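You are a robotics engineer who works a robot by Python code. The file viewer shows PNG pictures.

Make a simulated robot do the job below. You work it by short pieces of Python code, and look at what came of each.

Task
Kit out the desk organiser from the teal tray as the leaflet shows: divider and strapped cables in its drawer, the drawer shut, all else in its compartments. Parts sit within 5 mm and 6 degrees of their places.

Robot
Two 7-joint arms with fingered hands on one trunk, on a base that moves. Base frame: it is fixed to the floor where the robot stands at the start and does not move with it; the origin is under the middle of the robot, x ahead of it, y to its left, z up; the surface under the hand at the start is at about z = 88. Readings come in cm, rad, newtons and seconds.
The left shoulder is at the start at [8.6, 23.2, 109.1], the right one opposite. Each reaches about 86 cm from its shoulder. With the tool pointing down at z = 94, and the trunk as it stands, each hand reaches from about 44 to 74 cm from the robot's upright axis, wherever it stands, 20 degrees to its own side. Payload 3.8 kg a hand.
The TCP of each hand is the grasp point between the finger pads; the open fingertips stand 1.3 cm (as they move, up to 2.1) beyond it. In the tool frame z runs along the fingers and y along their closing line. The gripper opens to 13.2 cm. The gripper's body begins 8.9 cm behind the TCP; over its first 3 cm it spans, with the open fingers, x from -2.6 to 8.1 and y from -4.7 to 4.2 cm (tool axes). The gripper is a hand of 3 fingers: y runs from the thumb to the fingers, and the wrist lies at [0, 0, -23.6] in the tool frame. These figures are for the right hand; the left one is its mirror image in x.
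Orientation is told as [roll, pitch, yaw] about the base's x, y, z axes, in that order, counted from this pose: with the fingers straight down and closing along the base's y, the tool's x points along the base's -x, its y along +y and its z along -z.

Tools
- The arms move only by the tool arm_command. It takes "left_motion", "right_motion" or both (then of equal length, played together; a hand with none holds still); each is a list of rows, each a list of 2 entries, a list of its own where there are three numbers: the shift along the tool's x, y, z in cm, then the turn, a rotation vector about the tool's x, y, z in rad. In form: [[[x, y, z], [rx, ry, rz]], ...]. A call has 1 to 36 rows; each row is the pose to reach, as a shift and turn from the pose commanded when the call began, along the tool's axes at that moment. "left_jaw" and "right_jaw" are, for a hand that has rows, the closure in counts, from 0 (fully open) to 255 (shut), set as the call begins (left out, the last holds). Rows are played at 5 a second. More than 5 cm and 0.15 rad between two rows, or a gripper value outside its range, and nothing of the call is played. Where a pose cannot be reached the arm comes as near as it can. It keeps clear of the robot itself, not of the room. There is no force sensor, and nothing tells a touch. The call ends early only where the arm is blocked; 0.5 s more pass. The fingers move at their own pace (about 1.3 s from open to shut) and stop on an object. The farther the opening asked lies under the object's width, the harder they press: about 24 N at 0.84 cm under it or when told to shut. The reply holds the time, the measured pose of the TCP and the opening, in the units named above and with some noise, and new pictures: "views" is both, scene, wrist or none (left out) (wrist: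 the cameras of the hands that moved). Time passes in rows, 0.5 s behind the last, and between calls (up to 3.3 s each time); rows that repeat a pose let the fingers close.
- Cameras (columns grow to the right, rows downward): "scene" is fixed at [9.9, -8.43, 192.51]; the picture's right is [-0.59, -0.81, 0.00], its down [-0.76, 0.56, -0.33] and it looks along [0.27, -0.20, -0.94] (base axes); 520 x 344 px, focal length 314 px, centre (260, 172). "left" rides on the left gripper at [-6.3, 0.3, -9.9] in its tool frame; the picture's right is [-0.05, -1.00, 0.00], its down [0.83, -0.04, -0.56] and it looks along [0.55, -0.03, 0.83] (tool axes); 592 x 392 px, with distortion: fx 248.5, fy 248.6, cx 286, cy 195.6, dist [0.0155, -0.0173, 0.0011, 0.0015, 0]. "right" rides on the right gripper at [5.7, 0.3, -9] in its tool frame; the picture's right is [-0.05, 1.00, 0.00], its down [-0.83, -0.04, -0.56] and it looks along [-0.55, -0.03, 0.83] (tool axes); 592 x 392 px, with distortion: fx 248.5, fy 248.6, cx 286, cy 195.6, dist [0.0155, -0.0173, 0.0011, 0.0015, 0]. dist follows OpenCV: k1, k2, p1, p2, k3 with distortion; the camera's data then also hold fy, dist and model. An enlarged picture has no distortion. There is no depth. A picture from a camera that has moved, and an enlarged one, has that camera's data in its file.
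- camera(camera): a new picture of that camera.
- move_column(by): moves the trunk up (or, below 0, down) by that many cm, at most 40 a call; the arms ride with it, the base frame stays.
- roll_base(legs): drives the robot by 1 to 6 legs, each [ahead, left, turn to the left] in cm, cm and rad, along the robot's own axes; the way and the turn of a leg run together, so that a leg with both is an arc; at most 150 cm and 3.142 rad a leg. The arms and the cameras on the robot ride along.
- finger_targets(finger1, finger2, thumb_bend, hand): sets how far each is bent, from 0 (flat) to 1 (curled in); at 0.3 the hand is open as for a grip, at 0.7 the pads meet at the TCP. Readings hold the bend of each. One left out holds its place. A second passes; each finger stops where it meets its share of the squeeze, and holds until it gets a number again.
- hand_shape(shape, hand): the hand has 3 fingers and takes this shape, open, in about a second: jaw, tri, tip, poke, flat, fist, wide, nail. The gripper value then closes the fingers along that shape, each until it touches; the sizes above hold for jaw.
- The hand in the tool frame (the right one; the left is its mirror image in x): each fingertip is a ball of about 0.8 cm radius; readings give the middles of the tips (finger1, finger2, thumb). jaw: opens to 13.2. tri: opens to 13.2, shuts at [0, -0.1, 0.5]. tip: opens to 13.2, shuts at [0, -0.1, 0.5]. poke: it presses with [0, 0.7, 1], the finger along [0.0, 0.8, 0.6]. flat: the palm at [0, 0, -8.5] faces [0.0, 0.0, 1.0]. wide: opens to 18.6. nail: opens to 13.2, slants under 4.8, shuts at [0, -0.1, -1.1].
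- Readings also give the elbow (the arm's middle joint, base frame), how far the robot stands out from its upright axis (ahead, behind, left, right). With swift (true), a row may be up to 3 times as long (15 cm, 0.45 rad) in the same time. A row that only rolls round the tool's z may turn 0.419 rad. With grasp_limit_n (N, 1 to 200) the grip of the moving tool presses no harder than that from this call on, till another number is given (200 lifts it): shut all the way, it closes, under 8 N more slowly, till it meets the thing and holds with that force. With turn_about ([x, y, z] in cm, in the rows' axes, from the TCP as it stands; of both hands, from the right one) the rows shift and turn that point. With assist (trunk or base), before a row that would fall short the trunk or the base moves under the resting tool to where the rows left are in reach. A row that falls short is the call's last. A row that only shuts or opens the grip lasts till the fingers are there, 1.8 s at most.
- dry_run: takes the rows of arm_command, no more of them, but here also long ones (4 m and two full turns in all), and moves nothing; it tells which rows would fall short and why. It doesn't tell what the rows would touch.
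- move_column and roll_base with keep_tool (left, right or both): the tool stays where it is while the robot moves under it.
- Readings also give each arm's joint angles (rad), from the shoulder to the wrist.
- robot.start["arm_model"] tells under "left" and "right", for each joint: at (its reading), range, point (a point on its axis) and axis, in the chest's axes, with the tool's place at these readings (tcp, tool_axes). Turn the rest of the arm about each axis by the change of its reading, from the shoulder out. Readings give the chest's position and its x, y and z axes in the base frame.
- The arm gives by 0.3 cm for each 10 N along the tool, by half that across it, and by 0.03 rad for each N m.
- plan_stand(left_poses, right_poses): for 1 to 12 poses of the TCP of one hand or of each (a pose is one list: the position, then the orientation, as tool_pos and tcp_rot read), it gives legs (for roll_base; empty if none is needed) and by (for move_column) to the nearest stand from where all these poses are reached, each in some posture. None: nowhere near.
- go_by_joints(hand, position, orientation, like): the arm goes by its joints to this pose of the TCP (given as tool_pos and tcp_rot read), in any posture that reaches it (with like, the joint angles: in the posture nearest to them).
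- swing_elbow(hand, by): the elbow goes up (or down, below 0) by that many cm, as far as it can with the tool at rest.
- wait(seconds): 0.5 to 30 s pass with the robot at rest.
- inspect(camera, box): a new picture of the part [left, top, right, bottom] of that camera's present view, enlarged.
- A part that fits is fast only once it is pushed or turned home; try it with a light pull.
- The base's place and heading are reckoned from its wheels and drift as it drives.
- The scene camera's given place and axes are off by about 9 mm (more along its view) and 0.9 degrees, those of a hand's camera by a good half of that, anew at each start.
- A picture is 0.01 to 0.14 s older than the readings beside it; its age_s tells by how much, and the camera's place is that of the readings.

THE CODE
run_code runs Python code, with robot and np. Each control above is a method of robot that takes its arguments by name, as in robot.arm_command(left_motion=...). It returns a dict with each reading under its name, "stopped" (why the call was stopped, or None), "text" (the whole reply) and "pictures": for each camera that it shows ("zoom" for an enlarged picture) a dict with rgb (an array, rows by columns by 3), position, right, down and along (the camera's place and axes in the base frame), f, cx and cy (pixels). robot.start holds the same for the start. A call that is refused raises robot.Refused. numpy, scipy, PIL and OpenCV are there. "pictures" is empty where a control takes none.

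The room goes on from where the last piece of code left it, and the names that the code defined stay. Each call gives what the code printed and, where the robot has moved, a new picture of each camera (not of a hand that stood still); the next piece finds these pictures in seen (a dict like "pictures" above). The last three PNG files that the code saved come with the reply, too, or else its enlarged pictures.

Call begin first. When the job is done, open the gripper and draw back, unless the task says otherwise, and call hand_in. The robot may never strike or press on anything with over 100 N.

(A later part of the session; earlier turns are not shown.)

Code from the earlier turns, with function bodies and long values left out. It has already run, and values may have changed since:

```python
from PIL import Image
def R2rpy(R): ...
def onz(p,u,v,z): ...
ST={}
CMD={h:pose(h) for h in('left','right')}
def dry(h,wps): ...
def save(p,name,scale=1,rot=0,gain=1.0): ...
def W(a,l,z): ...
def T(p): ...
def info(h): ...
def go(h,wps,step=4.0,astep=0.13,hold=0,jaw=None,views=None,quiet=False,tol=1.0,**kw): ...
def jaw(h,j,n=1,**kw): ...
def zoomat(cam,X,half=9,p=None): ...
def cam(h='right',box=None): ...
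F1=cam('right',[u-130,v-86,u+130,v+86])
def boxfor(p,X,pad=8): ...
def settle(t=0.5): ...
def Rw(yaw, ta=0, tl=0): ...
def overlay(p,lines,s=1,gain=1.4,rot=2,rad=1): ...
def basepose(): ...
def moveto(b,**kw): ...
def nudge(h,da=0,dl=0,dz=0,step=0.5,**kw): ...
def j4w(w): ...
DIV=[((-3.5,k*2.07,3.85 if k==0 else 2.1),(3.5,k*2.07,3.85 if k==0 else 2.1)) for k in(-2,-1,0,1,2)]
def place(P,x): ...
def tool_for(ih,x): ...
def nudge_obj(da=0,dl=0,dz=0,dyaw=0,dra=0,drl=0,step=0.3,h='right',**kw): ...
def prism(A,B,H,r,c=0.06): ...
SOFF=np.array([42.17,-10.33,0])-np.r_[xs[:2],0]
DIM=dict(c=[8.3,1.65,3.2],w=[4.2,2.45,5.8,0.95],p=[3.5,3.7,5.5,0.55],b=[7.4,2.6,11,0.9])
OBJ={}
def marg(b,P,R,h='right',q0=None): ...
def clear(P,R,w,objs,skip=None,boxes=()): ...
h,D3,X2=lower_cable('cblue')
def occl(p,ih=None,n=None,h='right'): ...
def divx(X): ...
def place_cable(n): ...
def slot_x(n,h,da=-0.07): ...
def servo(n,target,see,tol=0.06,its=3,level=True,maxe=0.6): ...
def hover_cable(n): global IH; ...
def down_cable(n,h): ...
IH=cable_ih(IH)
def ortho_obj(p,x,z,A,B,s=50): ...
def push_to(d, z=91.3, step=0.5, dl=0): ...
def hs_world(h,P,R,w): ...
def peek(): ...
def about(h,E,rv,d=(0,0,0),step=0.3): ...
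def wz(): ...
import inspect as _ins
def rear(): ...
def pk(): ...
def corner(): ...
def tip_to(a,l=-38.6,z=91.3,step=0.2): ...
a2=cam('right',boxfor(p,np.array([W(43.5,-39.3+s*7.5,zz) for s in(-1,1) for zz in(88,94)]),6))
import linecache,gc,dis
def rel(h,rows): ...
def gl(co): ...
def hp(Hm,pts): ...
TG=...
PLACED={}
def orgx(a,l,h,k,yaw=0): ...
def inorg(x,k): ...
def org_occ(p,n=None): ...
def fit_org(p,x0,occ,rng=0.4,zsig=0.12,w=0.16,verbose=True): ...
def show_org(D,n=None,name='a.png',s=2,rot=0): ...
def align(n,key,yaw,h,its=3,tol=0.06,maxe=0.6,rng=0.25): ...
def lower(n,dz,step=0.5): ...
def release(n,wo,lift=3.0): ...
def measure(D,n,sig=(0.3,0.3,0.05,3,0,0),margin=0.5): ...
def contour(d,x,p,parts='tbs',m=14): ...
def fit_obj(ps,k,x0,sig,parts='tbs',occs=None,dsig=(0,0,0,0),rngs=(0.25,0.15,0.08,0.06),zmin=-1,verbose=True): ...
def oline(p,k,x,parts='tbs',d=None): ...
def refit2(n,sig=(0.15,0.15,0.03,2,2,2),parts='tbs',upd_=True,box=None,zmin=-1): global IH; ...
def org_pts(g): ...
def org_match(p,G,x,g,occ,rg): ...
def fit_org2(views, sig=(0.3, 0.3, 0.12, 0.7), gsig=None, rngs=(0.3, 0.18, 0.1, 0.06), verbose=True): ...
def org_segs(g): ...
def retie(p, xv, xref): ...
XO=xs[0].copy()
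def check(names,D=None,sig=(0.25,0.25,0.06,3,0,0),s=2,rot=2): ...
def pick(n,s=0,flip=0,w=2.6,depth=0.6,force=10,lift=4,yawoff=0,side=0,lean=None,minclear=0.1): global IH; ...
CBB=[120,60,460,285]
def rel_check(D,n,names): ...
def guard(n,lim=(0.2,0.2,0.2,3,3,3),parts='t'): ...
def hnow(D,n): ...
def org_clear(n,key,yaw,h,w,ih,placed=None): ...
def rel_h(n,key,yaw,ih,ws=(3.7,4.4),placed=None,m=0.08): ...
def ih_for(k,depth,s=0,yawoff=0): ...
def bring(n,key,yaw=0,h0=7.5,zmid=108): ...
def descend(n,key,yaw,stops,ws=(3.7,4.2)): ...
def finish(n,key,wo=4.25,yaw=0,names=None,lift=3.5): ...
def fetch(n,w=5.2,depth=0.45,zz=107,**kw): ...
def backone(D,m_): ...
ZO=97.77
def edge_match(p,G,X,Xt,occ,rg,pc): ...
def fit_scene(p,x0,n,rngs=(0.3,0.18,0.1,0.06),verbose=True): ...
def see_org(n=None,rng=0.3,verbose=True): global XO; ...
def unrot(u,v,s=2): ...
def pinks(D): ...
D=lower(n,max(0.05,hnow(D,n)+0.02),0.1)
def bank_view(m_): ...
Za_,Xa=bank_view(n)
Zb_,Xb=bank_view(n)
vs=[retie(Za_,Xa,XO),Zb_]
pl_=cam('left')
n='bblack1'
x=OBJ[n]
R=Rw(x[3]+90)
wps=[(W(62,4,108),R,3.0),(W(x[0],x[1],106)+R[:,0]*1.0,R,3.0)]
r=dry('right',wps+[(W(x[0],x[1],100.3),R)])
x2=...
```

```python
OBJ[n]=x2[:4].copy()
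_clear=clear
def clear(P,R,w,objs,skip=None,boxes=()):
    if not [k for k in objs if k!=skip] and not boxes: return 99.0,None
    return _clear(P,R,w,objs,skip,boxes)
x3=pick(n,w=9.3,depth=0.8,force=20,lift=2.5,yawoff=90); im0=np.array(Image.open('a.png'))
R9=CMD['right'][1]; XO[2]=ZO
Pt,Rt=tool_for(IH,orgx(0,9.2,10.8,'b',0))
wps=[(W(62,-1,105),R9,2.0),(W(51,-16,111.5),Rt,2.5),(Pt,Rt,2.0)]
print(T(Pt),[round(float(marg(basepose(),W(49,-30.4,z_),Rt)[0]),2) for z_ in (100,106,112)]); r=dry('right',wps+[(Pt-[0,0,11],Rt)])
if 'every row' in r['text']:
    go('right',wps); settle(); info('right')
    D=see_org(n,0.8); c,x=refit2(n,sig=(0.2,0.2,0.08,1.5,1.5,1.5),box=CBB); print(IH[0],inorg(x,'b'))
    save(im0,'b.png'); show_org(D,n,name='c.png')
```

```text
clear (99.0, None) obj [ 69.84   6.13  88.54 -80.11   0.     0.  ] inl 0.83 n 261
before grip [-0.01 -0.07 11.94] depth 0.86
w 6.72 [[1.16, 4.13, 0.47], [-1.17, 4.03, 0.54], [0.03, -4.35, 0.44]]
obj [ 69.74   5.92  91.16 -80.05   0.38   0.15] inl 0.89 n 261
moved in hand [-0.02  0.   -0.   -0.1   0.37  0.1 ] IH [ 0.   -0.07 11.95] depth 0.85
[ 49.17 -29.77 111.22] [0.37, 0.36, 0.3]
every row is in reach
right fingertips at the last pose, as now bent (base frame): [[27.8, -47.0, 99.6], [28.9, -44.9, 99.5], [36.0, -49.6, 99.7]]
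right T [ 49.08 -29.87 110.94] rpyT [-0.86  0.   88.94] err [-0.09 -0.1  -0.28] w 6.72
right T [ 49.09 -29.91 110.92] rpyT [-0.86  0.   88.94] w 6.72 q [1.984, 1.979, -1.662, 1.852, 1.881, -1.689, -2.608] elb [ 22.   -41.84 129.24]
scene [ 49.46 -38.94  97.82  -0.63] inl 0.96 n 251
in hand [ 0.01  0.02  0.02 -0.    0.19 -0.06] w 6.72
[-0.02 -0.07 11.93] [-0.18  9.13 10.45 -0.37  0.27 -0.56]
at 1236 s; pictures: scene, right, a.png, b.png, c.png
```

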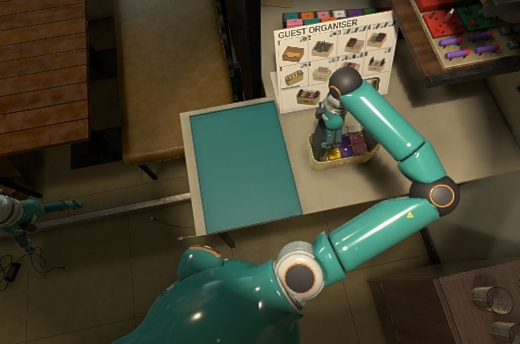

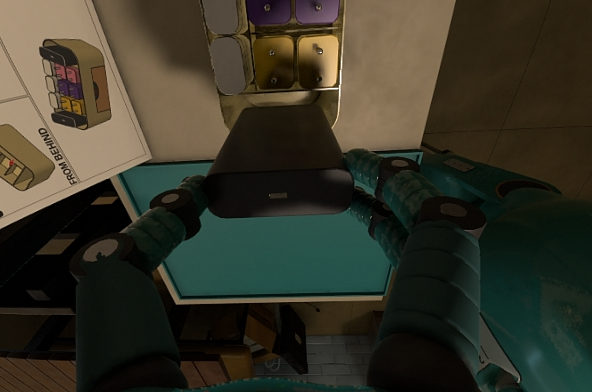

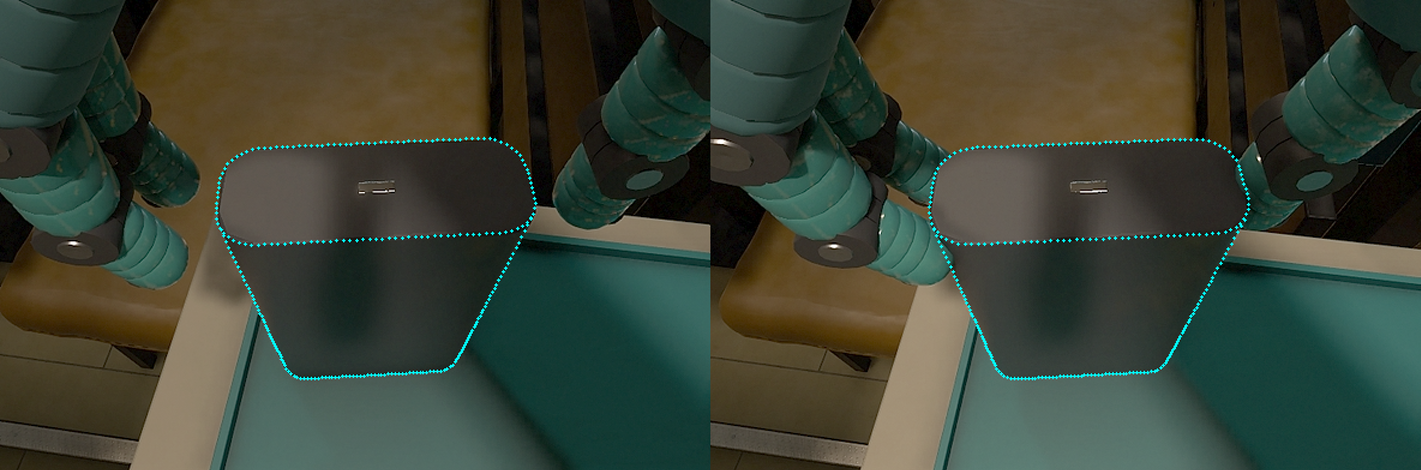

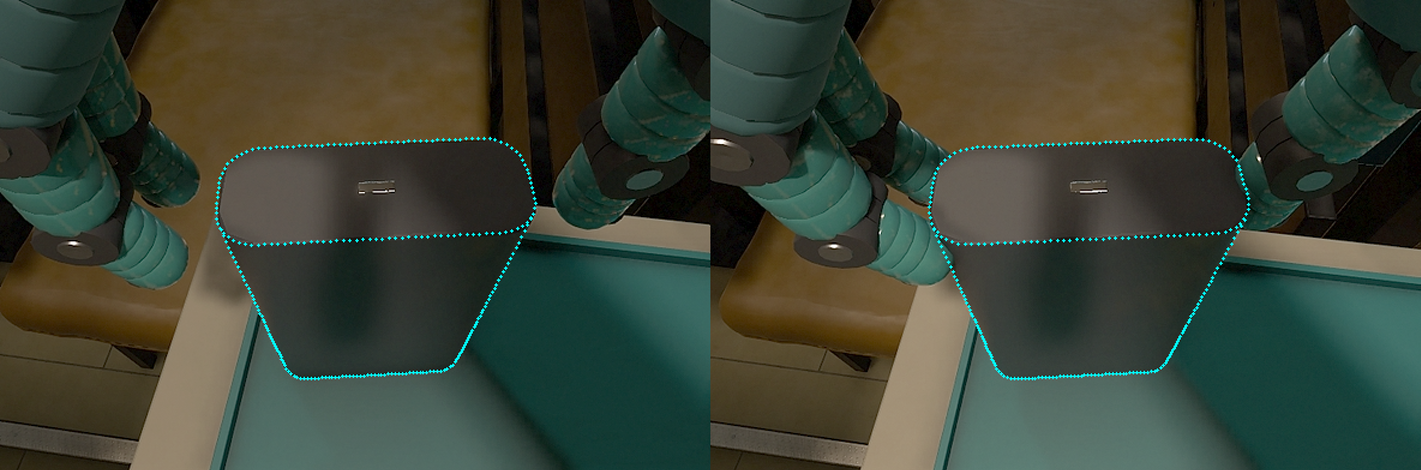

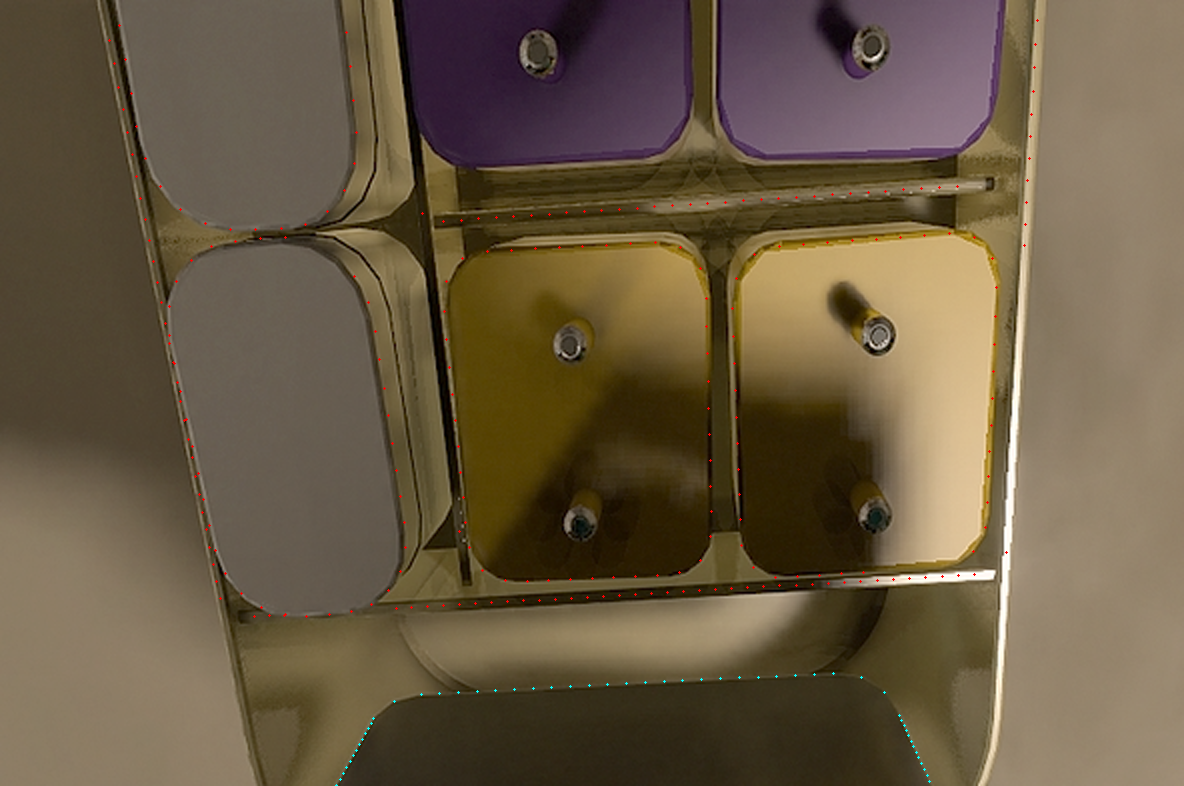

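```python
TG['bL']=(0,8.6)
print(rel_h(n,'bL',0,IH,ws=(6.8,8.6)))
xo=inorg(x,'b'); nudge_obj(-xo[0],8.65-xo[1],-0.4,step=0.3)
D=align(n,'bL',0,9.9)
for h in (7.5,4.5,2.0,0.7):
    D=lower(n,hnow(D,n)-h,0.5); guard(n); D=align(n,'bL',0,h,its=2,tol=0.08,maxe=0.4)
show_org(D,n); save(zoomat('scene',W(49,-33,99),8),'b.png',2,gain=1.3)
```

```text
(np.float64(0.05), 'pyellow1')
h 9.9 it 1 at [-0.04  8.63  9.83  0.14  0.36 -0.08] XO [ 49.5  -38.9   97.82  -0.61]
lowered to [-0.08  8.6   7.59  0.25  0.36 -0.09] org moved [-0.03 -0.06  0.02 -0.12]
  in hand [ 0.    0.1  -0.01 -0.09  0.44  0.03] w 6.72
h 7.5 it 0 at [-0.08  8.6   7.61  0.25  0.36 -0.09] XO [ 49.47 -38.96  97.82  -0.73]
lowered to [-0.05  8.73  4.51 -0.07  0.39 -0.06] org moved [ 0.1   0.02 -0.02  0.33]
  in hand [-0.01  0.09 -0.01  0.02  0.42  0.12] w 6.72
h 4.5 it 1 at [-0.12  8.5   4.43  0.13 -0.16  0.05] XO [ 49.53 -38.87  97.78  -0.55]
lowered to [-0.08  8.48  2.09  0.07 -0.19  0.01] org moved [ 0.04 -0.06  0.02  0.04]
  in hand [-0.03  0.1  -0.01  0.14  0.47  0.22] w 6.72
h 2.0 it 1 at [-0.02  8.54  2.02  0.   -0.12  0.03] XO [ 49.56 -38.83  97.81  -0.42]
lowered to [-0.09  8.5   0.63  0.19 -0.13 -0.02] org moved [-0.03 -0.09 -0.06 -0.2 ]
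  in hand [-0.01  0.11 -0.    0.06  0.54  0.09] w 6.72
h 0.7 it 1 at [-0.05  8.59  0.69  0.07 -0.16  0.05] XO [ 49.54 -38.96  97.72  -0.53]
at 1253 s; pictures: scene, right, a.png, b.png
```

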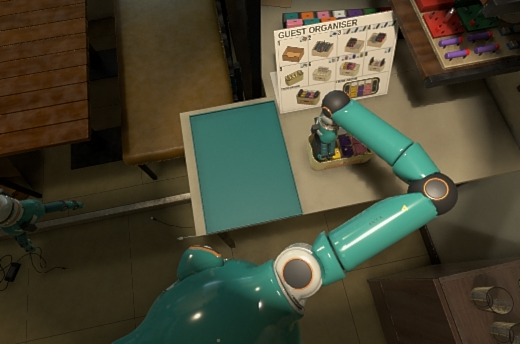

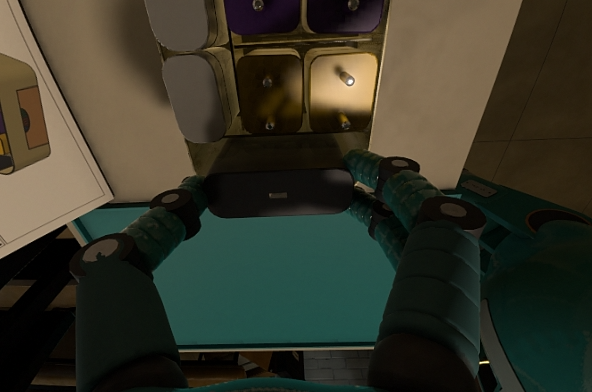

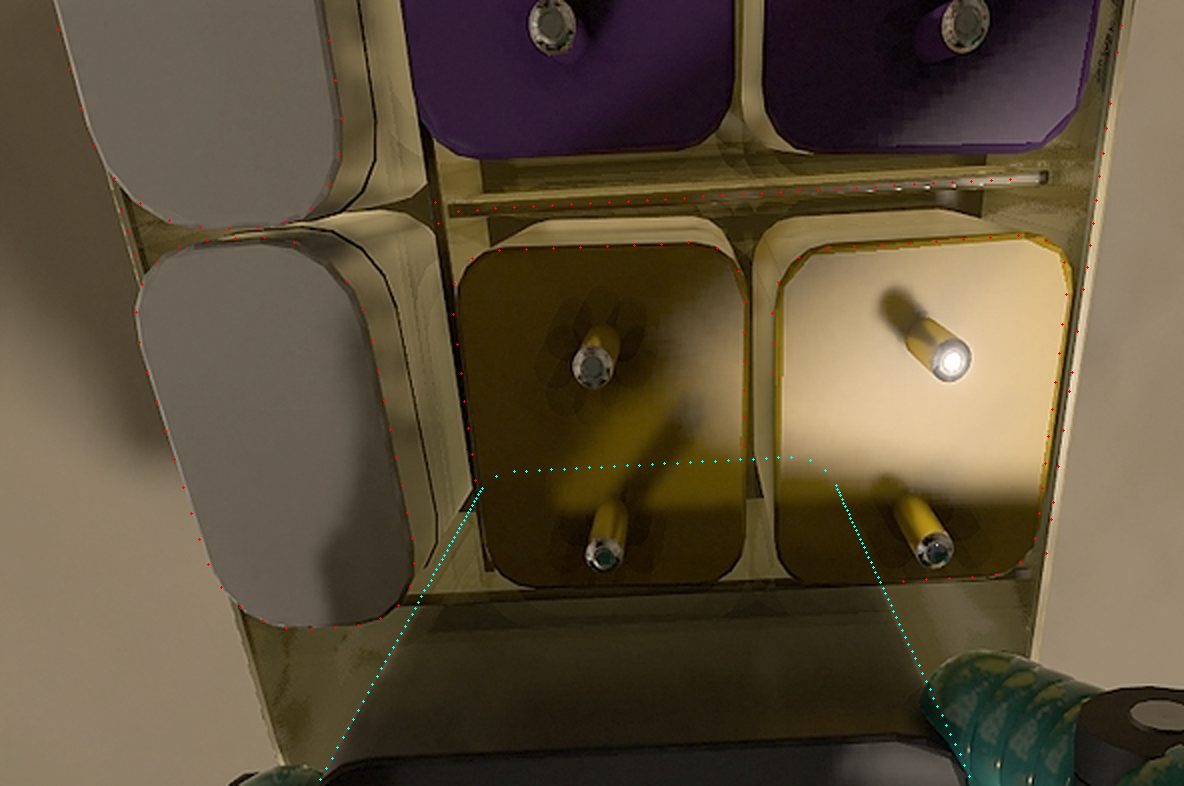

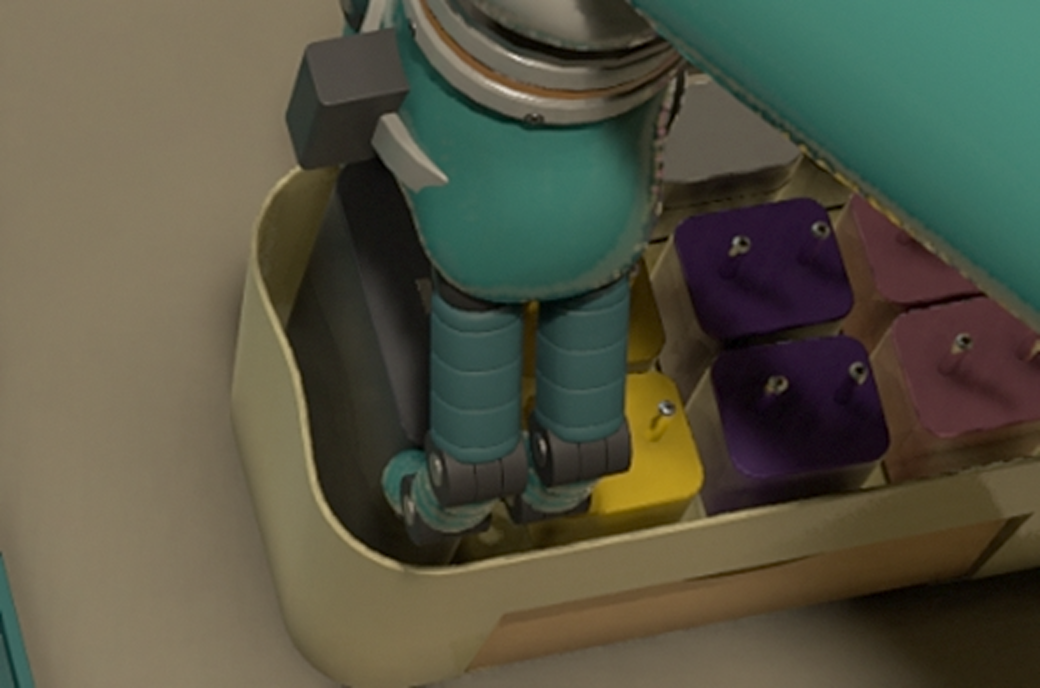

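```python
nudge_obj(0.05,0.0,0); D=lower(n,0.45,0.15); D=lower(n,max(0.05,hnow(D,n)+0.02),0.1); guard(n)
jaw('right',255,4,grasp_limit_n=5,quiet=True)
release(n,8.6,3.5); PLACED[n]=(0,8.6,0)
nudge('right',0,0,4,step=1.5,jaw=0,quiet=True); settle()
views=[]
def snap():
    settle(); see_org(None,0.4,False); p=cam(); Z=cam('right',boxfor(p,np.vstack([place([[s*5.8,l_,z_] for s in(-1,1) for l_ in(-11,11) for z_ in(0,3.2)],XO)]),6))
    x0=XO.copy(); x0[2]=ZO; X=fit_org2([(Z,org_occ(Z),x0)],sig=(0.3,0.3,0.1,0.7))[0][0]; views.append((Z,X))
go('right',[(place([[1,8,13]],XO)[0],Rw(85),2.0)],quiet=True); snap()
go('right',[(place([[3,3,12]],XO)[0],Rw(40),2.0),(place([[4,0,11]],XO)[0],Rw(0),2.0)],quiet=True); snap()
go('right',[(place([[-3,0,10]],XO)[0],Rw(0,10,0),2.0)],quiet=True); snap()
go('right',[(place([[0,-4,13]],XO)[0],Rw(-45),2.0),(place([[0,-6,13]],XO)[0],Rw(-80),2.0)],quiet=True); snap()
TRUE={'wwhite2':(3.70,4.39,90),'wwhite3':(3.70,0,-90),'wwhite1':(3.70,-4.39,-90),'pyellow2':(0.2,4.54,0),'ppurple2':(0.2,0,0),'ppink2':(0.2,-4.54,0),'pyellow1':(-3.32,4.54,0),'ppurple1':(-3.32,0,0),'ppink1':(-3.32,-4.54,0),'bblack1':(0,8.6,0),'bblack2':(0,-8.6,0)}
vs=[retie(Z,X,XO) for Z,X in views]; ocs=[occl(Z) for Z,X in views]; L_=[]
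for m_,tv in TRUE.items():
    k=m_[0]; v=PLACED[m_]; x=fit_obj(vs,k,orgx(v[0],v[1],0,k,v[2]),(0.2,0.2,0.15,3,0,0),parts='t',occs=ocs,verbose=False,rngs=(0.2,0.12,0.07)); r_=inorg(x,k)
    print('%-9s off a %+.2f l %+.2f z %+.2f yaw %+.1f'%(m_,r_[0]-tv[0],r_[1]-tv[1],r_[2],r_[3]-tv[2])); L_.append((k,x))
t=[overlay(q,[(oline(q,k,x,'t'),(0,255,255)) for k,x in L_],1,1.5,2)[:392] for q in vs]
save(np.vstack([np.hstack(t[:2]),np.hstack(t[2:])]),'a.png',1.3); save(views[1][0],'b.png',2,rot=2,gain=1.4)
```

```text
lowered to [ 0.07  8.58  0.23  0.03 -0.17  0.04] org moved [0.07 0.05 0.08 0.06]
lowered to [ 0.1   8.61  0.05  0.11 -0.14  0.03] org moved [-0.07 -0.06 -0.02 -0.08]
  in hand [-0.    0.1  -0.01  0.01  0.49  0.06] w 6.72
org2 [array([ 49.42, -38.84,  97.6 ,  -0.9 ])]  inl 0.67 n 36
org2 [array([ 49.44, -38.86,  97.75,  -0.72])]  inl 1.00 n 28
org2 [array([ 49.49, -38.86,  97.78,  -0.55])]  inl 1.00 n 24
org2 [array([ 49.38, -38.88,  97.73,  -0.93])]  inl 0.95 n 74
wwhite2   off a +0.11 l +0.01 z +0.00 yaw +1.3
wwhite3   off a -0.01 l +0.14 z -0.03 yaw -1.4
wwhite1   off a +0.03 l +0.03 z -0.07 yaw -0.1
pyellow2  off a -0.04 l -0.05 z +0.09 yaw -0.9
ppurple2  off a +0.03 l -0.13 z +0.03 yaw -1.2
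ppink2    off a +0.04 l +0.01 z +0.03 yaw +0.4
pyellow1  off a -0.19 l +0.08 z +0.21 yaw +0.5
ppurple1  off a -0.03 l +0.01 z +0.01 yaw -1.6
ppink1    off a +0.11 l +0.03 z +0.05 yaw +0.7
bblack1   off a +0.18 l -0.05 z +0.04 yaw +0.2
bblack2   off a -0.00 l +0.06 z -0.15 yaw +0.1
at 1272 s; pictures: scene, right, a.png, b.png
```

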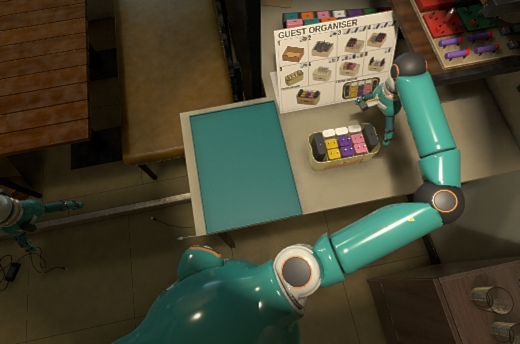

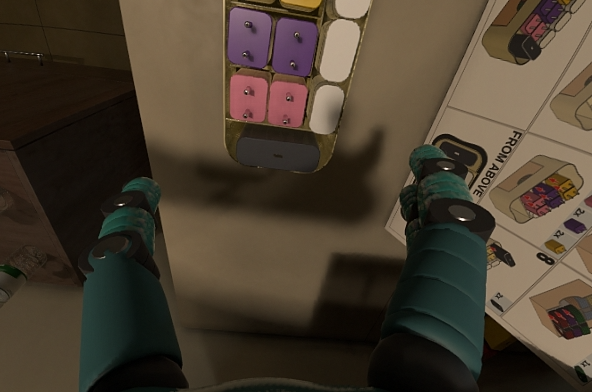

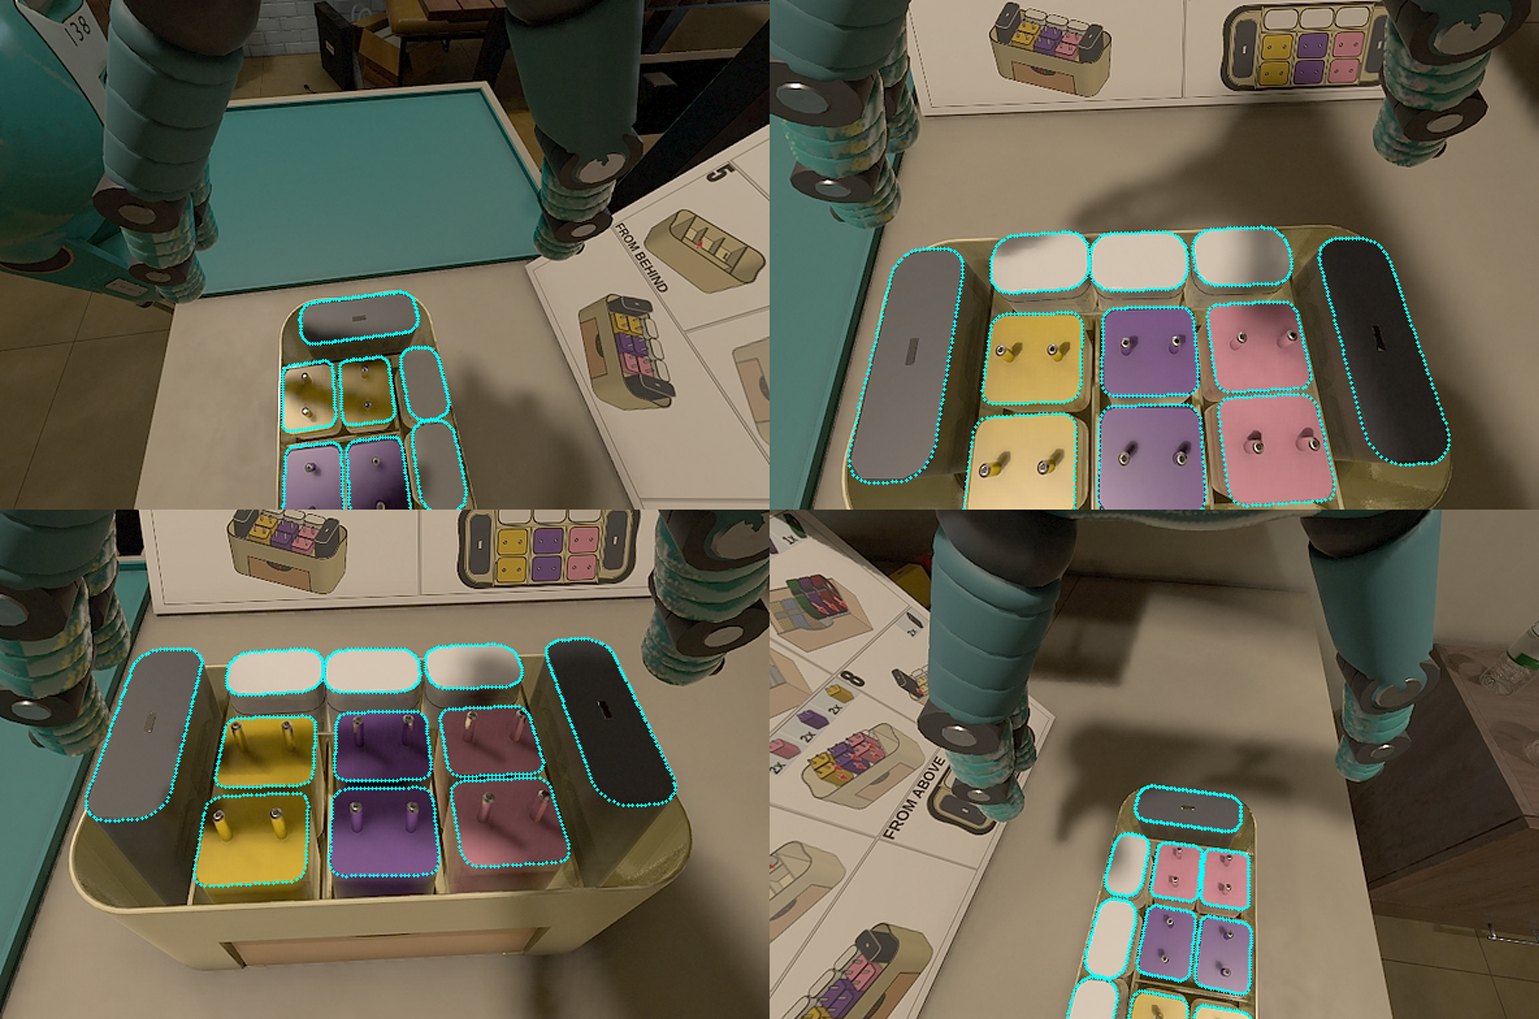

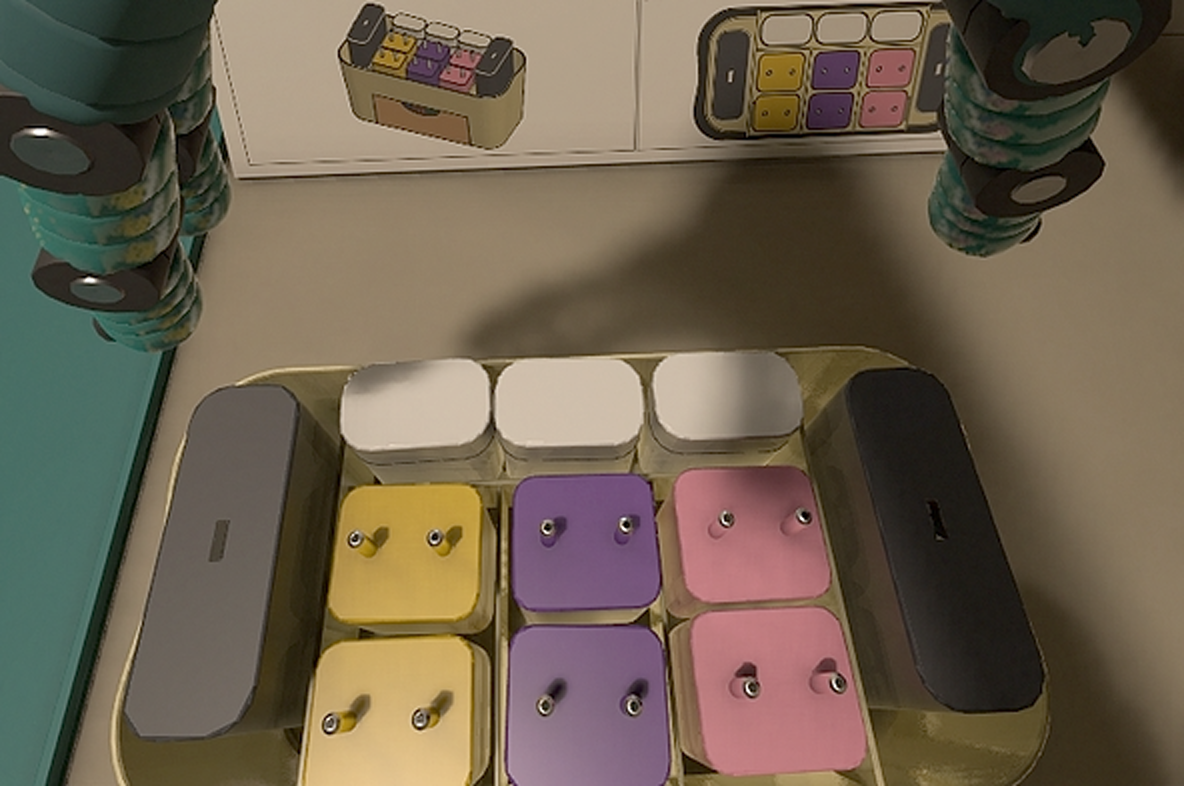

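```python
wps=[(W(44,-42,110),Rw(-40),3.0),(W(37,-39,106),Rw(0,10,0),3.0),(W(38.2,-39.4,95.5),Rw(0,12,0),2.0)]
r=dry('right',wps)
if 'every row' in r['text']:
    go('right',wps,quiet=True); settle(); info('right')
    p=cam(); print(T(p['position']),T(F1['position']))
    FN=cam('right',boxfor(p,np.array([W(44,-38.9+s*7.5,zz) for s in(-1,1) for zz in(88,94)]),6))
    save(FN,'a.png',2,gain=1.5,rot=2); save(F1,'b.png',2,gain=1.5,rot=2)
```

```text
every row is in reach
right fingertips at the last pose, as now bent (base frame): [[20.2, -44.7, 94.7], [22.3, -45.6, 95.1], [14.9, -58.6, 95.0]]
right T [ 38.22 -39.43  95.24] rpyT [  0.11 -11.92   0.08] w 13.22 q [1.621, 2.494, -1.911, 2.185, 1.641, -1.019, -1.353] elb [  5.61 -41.97 128.39]
[ 29.06 -38.92 104.55] [ 28.22 -40.03 102.88]
at 1277 s; pictures: scene, right, a.png, b.png
```

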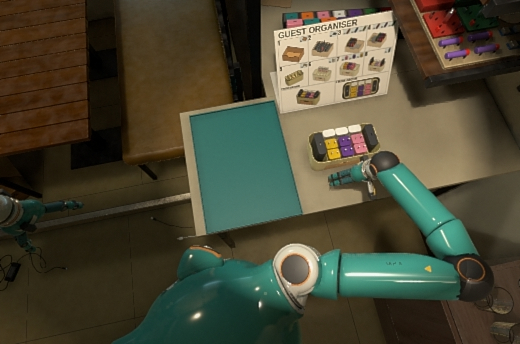

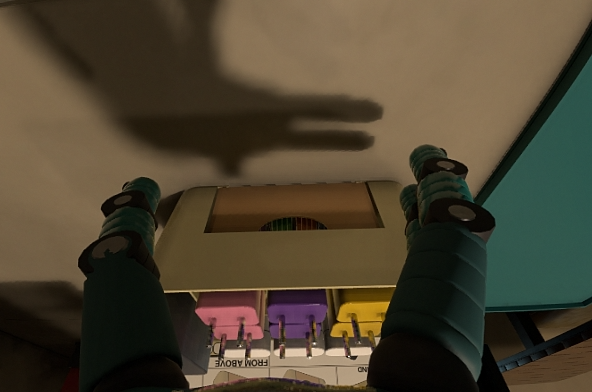

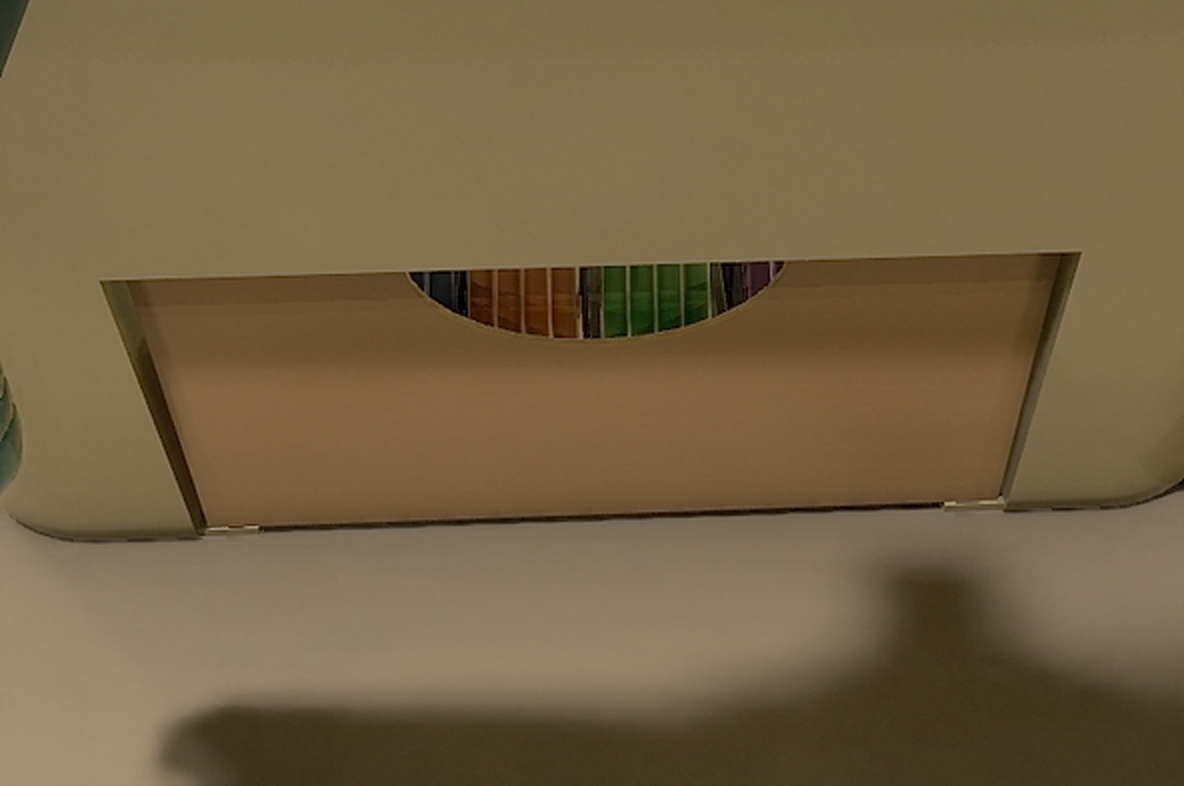

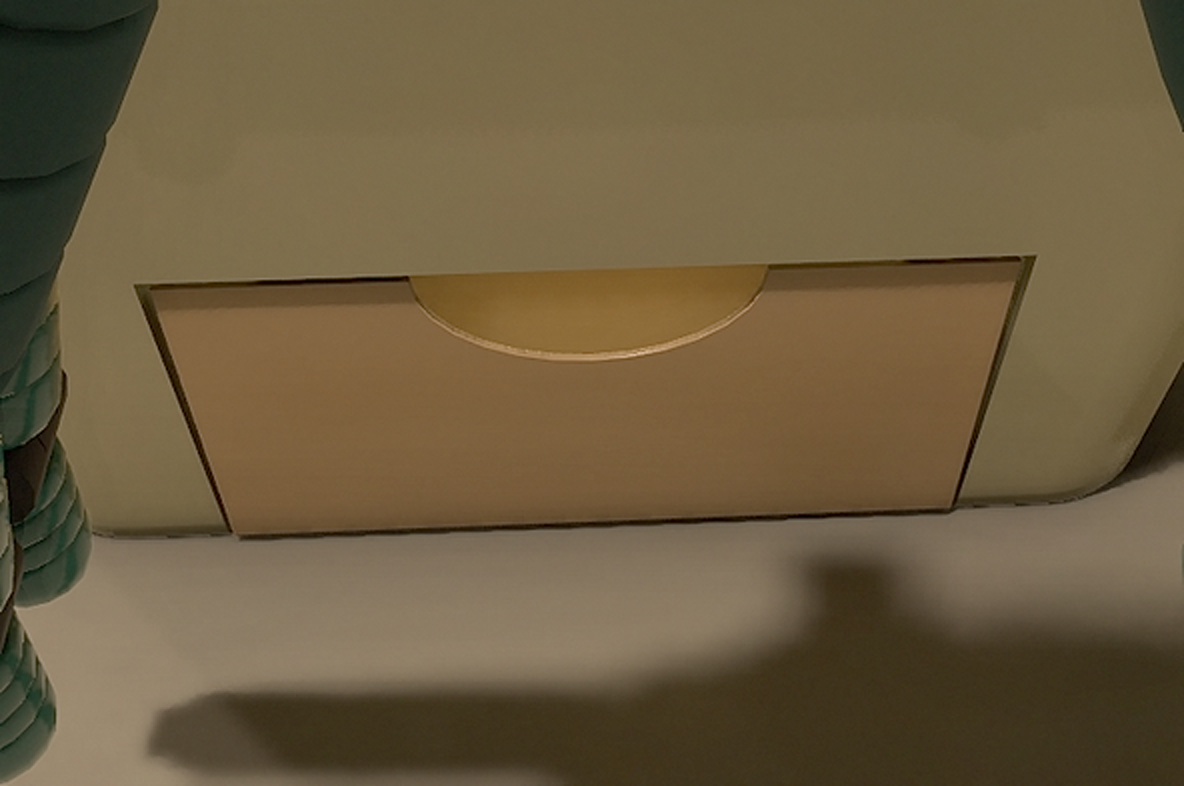

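```python
def drawer_off(p,pts):
    Hh_,Ww_=p['rgb'].shape[:2]
    def at(uv,z): return T(onz(p,Ww_-1-((uv[0]+.5)/2-.5),Hh_-1-((uv[1]+.5)/2-.5),z))
    TL,TR,BL,BR,dL,dR,N=pts
    zl=min(np.arange(92.5,94.5,0.01),key=lambda z:abs(np.linalg.norm(at(TL,z)-at(TR,z))-13.42)); zb=zl-5.2
    tl,tr,bl,br=at(TL,zl),at(TR,zl),at(BL,zb),at(BR,zb)
    print('zl %.2f widths %.2f %.2f draft %.2f'%(zl,np.linalg.norm(tl-tr),np.linalg.norm(bl-br),(bl+br-tl-tr)[0]/2))
    o=np.r_[(at(dL,zb+0.25)-bl)[0],(at(dR,zb+0.25)-br)[0],(at(N,zl-1.75)-(tl+tr)/2)[0],((at(dL,zb+0.25)+at(dR,zb+0.25))/2-(bl+br)/2)[1]]
    print('bottom L,R, notch (a), sideways',o); return o
o1=drawer_off(FN,[(100,281),(1081,252),(202,540),(1004,510),(207,527),(1000,496),(595,341)])
o0=drawer_off(F1,[(134,285),(1036,255),(229,535),(959,506),(236,535),(953,510),(590,361)])
print('change',o1-o0)
```

```text
zl 93.55 widths 13.42 13.14 draft 0.00
bottom L,R, notch (a), sideways [ 0.05  0.08  0.53 -0.02]
zl 93.64 widths 13.42 13.27 draft -0.02
bottom L,R, notch (a), sideways [-0.26 -0.35  0.12  0.01]
change [ 0.31  0.43  0.41 -0.03]
at 1277 s; pictures: none, as the robot has not moved
```

```python
o2=drawer_off(a2,[(102,272),(1088,239),(180,567),(1025,533),(186,555),(1020,521),(595,344)]); print(o2-o0)
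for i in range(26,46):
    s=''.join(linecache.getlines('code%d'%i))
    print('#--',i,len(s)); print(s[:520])
```

```text
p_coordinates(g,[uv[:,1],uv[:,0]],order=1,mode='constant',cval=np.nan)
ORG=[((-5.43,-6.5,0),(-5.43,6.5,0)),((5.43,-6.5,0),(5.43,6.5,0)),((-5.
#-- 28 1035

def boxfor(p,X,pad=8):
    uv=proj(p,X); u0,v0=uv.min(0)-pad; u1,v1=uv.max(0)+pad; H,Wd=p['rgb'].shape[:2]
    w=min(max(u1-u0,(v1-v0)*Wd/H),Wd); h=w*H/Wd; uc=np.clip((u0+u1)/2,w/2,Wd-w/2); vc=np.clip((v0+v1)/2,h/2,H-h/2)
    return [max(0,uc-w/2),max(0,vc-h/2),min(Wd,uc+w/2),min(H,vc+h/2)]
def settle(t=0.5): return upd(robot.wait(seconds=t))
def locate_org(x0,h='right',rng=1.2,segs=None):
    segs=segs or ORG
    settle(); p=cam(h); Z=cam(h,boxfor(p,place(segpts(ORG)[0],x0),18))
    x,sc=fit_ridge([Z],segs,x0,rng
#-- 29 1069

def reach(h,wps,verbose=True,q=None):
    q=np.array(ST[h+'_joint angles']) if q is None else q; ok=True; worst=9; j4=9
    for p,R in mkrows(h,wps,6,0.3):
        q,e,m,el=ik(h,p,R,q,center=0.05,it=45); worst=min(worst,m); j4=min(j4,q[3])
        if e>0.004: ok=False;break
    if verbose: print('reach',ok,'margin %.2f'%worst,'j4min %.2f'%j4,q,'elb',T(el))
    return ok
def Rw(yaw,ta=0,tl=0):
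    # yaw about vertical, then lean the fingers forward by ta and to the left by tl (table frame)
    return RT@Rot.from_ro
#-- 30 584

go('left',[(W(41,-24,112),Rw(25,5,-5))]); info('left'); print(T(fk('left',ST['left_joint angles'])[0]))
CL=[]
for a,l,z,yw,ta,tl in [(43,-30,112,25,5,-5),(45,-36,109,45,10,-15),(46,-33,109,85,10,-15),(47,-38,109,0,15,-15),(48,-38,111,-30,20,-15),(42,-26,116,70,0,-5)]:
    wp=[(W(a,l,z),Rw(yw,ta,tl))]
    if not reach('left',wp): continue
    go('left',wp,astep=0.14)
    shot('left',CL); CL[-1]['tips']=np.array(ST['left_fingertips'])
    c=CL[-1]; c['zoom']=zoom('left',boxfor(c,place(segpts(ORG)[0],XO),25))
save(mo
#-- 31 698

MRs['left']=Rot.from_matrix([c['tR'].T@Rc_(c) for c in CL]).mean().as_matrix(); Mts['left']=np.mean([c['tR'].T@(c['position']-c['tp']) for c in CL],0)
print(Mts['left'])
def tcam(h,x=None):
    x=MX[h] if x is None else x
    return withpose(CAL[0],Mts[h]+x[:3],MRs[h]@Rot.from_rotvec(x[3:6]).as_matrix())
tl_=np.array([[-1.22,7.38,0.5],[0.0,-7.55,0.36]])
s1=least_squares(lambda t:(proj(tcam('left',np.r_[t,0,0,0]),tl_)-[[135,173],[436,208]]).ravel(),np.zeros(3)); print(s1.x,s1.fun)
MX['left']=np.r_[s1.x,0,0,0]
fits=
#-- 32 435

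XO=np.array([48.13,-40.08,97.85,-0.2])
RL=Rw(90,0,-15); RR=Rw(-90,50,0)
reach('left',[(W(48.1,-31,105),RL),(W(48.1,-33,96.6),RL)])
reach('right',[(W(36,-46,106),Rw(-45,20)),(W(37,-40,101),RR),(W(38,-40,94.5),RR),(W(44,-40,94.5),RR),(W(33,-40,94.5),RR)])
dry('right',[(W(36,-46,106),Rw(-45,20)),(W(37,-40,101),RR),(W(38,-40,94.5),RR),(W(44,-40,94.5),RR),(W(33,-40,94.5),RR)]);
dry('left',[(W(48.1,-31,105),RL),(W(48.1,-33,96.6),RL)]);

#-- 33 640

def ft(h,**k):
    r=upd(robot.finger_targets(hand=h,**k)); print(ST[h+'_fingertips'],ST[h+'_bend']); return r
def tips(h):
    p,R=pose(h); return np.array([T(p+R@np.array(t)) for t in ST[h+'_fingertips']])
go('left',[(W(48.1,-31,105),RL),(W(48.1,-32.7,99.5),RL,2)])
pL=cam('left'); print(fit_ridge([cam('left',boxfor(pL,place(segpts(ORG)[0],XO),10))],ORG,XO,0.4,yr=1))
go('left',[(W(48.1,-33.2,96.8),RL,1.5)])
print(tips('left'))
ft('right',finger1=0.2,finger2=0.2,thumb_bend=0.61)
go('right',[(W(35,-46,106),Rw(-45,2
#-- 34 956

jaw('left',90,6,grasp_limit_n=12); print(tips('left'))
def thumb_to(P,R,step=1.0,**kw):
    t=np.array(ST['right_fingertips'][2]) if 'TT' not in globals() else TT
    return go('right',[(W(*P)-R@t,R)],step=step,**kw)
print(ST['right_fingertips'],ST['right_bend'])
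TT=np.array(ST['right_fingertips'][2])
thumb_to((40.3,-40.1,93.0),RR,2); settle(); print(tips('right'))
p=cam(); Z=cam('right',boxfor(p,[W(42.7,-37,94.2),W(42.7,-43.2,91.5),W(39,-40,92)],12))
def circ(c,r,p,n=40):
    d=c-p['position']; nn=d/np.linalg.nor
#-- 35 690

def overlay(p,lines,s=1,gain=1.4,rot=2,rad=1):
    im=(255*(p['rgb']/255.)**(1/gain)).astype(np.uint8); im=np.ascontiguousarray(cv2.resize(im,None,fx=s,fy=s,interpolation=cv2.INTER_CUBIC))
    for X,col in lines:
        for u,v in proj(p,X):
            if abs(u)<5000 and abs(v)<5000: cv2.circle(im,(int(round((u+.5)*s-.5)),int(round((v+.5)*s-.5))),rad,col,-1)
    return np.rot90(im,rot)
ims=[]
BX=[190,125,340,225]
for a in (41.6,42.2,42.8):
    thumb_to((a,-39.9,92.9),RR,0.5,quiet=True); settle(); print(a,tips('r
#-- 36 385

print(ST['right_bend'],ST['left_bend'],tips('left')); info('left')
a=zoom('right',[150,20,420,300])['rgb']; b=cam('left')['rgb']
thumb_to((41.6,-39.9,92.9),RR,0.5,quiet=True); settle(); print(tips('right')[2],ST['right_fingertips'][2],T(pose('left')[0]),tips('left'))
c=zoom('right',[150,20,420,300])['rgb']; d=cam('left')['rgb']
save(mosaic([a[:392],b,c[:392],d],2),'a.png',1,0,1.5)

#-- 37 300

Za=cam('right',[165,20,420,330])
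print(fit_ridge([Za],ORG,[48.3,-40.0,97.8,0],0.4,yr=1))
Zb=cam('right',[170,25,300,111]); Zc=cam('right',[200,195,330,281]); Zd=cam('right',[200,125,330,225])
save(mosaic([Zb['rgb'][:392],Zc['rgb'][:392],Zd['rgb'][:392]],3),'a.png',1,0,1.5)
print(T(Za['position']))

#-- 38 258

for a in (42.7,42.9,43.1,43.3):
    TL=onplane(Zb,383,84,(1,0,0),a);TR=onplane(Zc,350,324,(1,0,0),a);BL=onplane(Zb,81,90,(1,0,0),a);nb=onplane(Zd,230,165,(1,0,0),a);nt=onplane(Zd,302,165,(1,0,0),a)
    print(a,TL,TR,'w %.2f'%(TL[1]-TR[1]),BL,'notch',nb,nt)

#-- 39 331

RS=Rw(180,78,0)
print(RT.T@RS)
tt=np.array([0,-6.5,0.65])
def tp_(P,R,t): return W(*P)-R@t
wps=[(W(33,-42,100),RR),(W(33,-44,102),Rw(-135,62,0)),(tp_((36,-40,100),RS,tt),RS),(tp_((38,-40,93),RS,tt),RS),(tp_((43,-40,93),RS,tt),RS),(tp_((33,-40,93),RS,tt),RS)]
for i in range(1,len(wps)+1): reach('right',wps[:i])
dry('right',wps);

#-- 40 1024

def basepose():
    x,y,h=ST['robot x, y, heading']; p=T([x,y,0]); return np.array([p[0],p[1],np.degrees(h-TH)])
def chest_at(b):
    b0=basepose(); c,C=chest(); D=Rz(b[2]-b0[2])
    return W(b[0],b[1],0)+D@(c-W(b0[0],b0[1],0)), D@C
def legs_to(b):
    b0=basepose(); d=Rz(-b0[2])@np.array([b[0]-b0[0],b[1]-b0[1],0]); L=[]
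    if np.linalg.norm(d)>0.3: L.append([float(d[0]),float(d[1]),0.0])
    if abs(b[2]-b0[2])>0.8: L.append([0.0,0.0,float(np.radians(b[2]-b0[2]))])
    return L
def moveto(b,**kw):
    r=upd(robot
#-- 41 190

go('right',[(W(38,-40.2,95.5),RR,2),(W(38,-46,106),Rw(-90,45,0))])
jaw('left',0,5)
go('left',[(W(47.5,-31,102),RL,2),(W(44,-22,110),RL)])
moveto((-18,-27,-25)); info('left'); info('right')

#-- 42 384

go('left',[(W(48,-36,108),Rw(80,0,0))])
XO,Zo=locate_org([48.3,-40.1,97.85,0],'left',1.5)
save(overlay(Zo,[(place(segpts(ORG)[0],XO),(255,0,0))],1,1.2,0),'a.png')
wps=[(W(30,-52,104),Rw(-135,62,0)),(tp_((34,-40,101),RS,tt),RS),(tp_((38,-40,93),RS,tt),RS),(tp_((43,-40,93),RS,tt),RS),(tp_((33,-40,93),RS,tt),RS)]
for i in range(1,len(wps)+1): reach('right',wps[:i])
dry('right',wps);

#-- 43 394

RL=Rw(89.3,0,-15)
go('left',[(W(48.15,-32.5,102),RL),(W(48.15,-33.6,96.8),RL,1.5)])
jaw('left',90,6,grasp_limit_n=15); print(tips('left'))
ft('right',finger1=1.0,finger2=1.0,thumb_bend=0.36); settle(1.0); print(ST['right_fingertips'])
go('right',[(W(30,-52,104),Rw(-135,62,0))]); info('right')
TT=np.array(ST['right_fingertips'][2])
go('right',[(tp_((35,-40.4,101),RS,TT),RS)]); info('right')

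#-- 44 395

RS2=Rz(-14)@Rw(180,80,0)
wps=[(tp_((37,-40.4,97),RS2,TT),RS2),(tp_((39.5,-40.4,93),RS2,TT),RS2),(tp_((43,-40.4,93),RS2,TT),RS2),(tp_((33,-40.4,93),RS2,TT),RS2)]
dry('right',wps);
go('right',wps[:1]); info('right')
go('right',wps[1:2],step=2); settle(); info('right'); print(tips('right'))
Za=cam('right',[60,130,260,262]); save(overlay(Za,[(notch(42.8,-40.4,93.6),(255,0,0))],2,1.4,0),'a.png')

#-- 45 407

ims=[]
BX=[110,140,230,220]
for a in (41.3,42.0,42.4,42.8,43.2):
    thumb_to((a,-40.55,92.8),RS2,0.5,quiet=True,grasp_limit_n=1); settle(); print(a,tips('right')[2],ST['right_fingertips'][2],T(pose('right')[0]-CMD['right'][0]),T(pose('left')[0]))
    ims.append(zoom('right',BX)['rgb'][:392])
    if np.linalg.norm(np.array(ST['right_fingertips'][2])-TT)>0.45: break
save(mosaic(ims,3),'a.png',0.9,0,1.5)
at 1277 s; pictures: none, as the robot has not moved
```

```python
print('SOFF',SOFF); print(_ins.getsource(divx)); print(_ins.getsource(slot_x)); print('DIV',DIV)
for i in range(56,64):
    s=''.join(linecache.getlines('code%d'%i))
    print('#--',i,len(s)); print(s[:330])
save(D3,'a.png',2,gain=1.4)
```

```text
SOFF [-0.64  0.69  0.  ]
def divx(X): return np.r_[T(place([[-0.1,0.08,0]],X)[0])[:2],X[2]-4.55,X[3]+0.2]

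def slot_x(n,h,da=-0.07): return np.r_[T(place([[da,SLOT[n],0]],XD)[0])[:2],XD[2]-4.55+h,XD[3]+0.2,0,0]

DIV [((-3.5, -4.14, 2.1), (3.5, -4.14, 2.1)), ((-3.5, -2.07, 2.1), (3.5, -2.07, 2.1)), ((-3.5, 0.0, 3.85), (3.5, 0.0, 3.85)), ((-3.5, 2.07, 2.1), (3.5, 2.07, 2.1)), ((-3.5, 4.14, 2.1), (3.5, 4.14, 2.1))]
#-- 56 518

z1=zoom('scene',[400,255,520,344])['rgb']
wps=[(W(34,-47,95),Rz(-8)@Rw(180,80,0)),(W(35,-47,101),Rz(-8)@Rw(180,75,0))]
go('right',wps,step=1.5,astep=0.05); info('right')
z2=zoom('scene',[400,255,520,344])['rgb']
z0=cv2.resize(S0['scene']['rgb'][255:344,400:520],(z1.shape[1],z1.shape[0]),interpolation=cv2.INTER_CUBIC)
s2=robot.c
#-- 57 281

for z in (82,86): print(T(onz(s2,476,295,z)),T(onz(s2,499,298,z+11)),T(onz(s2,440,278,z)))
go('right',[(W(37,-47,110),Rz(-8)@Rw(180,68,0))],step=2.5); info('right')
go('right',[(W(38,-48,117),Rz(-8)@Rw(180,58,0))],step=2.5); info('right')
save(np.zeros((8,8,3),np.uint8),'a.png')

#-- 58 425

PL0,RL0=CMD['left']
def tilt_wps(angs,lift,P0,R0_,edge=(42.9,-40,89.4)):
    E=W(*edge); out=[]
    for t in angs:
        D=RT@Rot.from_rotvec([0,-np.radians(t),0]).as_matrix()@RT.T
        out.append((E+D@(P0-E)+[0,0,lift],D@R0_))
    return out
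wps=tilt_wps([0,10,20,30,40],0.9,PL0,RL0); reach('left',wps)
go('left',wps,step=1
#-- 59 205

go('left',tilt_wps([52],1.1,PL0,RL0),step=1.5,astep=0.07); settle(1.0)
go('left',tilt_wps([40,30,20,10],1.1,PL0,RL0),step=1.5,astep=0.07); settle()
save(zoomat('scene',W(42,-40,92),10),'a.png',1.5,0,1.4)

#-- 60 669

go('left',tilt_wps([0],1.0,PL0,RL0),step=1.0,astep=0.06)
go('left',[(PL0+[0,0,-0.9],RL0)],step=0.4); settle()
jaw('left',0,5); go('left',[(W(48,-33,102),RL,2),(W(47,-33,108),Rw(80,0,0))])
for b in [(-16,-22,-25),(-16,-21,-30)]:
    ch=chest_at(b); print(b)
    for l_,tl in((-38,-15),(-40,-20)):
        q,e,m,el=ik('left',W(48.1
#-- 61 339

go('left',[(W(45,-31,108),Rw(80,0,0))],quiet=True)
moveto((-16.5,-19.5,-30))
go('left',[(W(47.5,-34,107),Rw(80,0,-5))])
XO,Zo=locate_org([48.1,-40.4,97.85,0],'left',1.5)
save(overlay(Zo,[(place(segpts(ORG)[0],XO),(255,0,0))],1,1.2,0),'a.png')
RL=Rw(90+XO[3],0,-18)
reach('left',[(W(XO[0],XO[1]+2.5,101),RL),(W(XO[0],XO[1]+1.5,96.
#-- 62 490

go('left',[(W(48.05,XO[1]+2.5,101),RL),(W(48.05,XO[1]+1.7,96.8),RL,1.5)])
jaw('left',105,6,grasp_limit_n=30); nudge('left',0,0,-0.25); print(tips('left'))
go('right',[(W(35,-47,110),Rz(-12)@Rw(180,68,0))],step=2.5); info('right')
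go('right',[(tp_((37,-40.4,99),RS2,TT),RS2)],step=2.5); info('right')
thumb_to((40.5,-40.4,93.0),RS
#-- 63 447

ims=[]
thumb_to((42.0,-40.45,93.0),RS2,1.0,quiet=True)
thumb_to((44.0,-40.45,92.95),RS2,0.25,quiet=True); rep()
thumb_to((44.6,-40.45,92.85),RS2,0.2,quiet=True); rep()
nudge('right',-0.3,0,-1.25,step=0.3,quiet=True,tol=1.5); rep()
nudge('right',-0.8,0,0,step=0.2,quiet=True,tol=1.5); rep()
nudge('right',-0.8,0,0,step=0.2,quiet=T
at 1277 s; pictures: a.png
```

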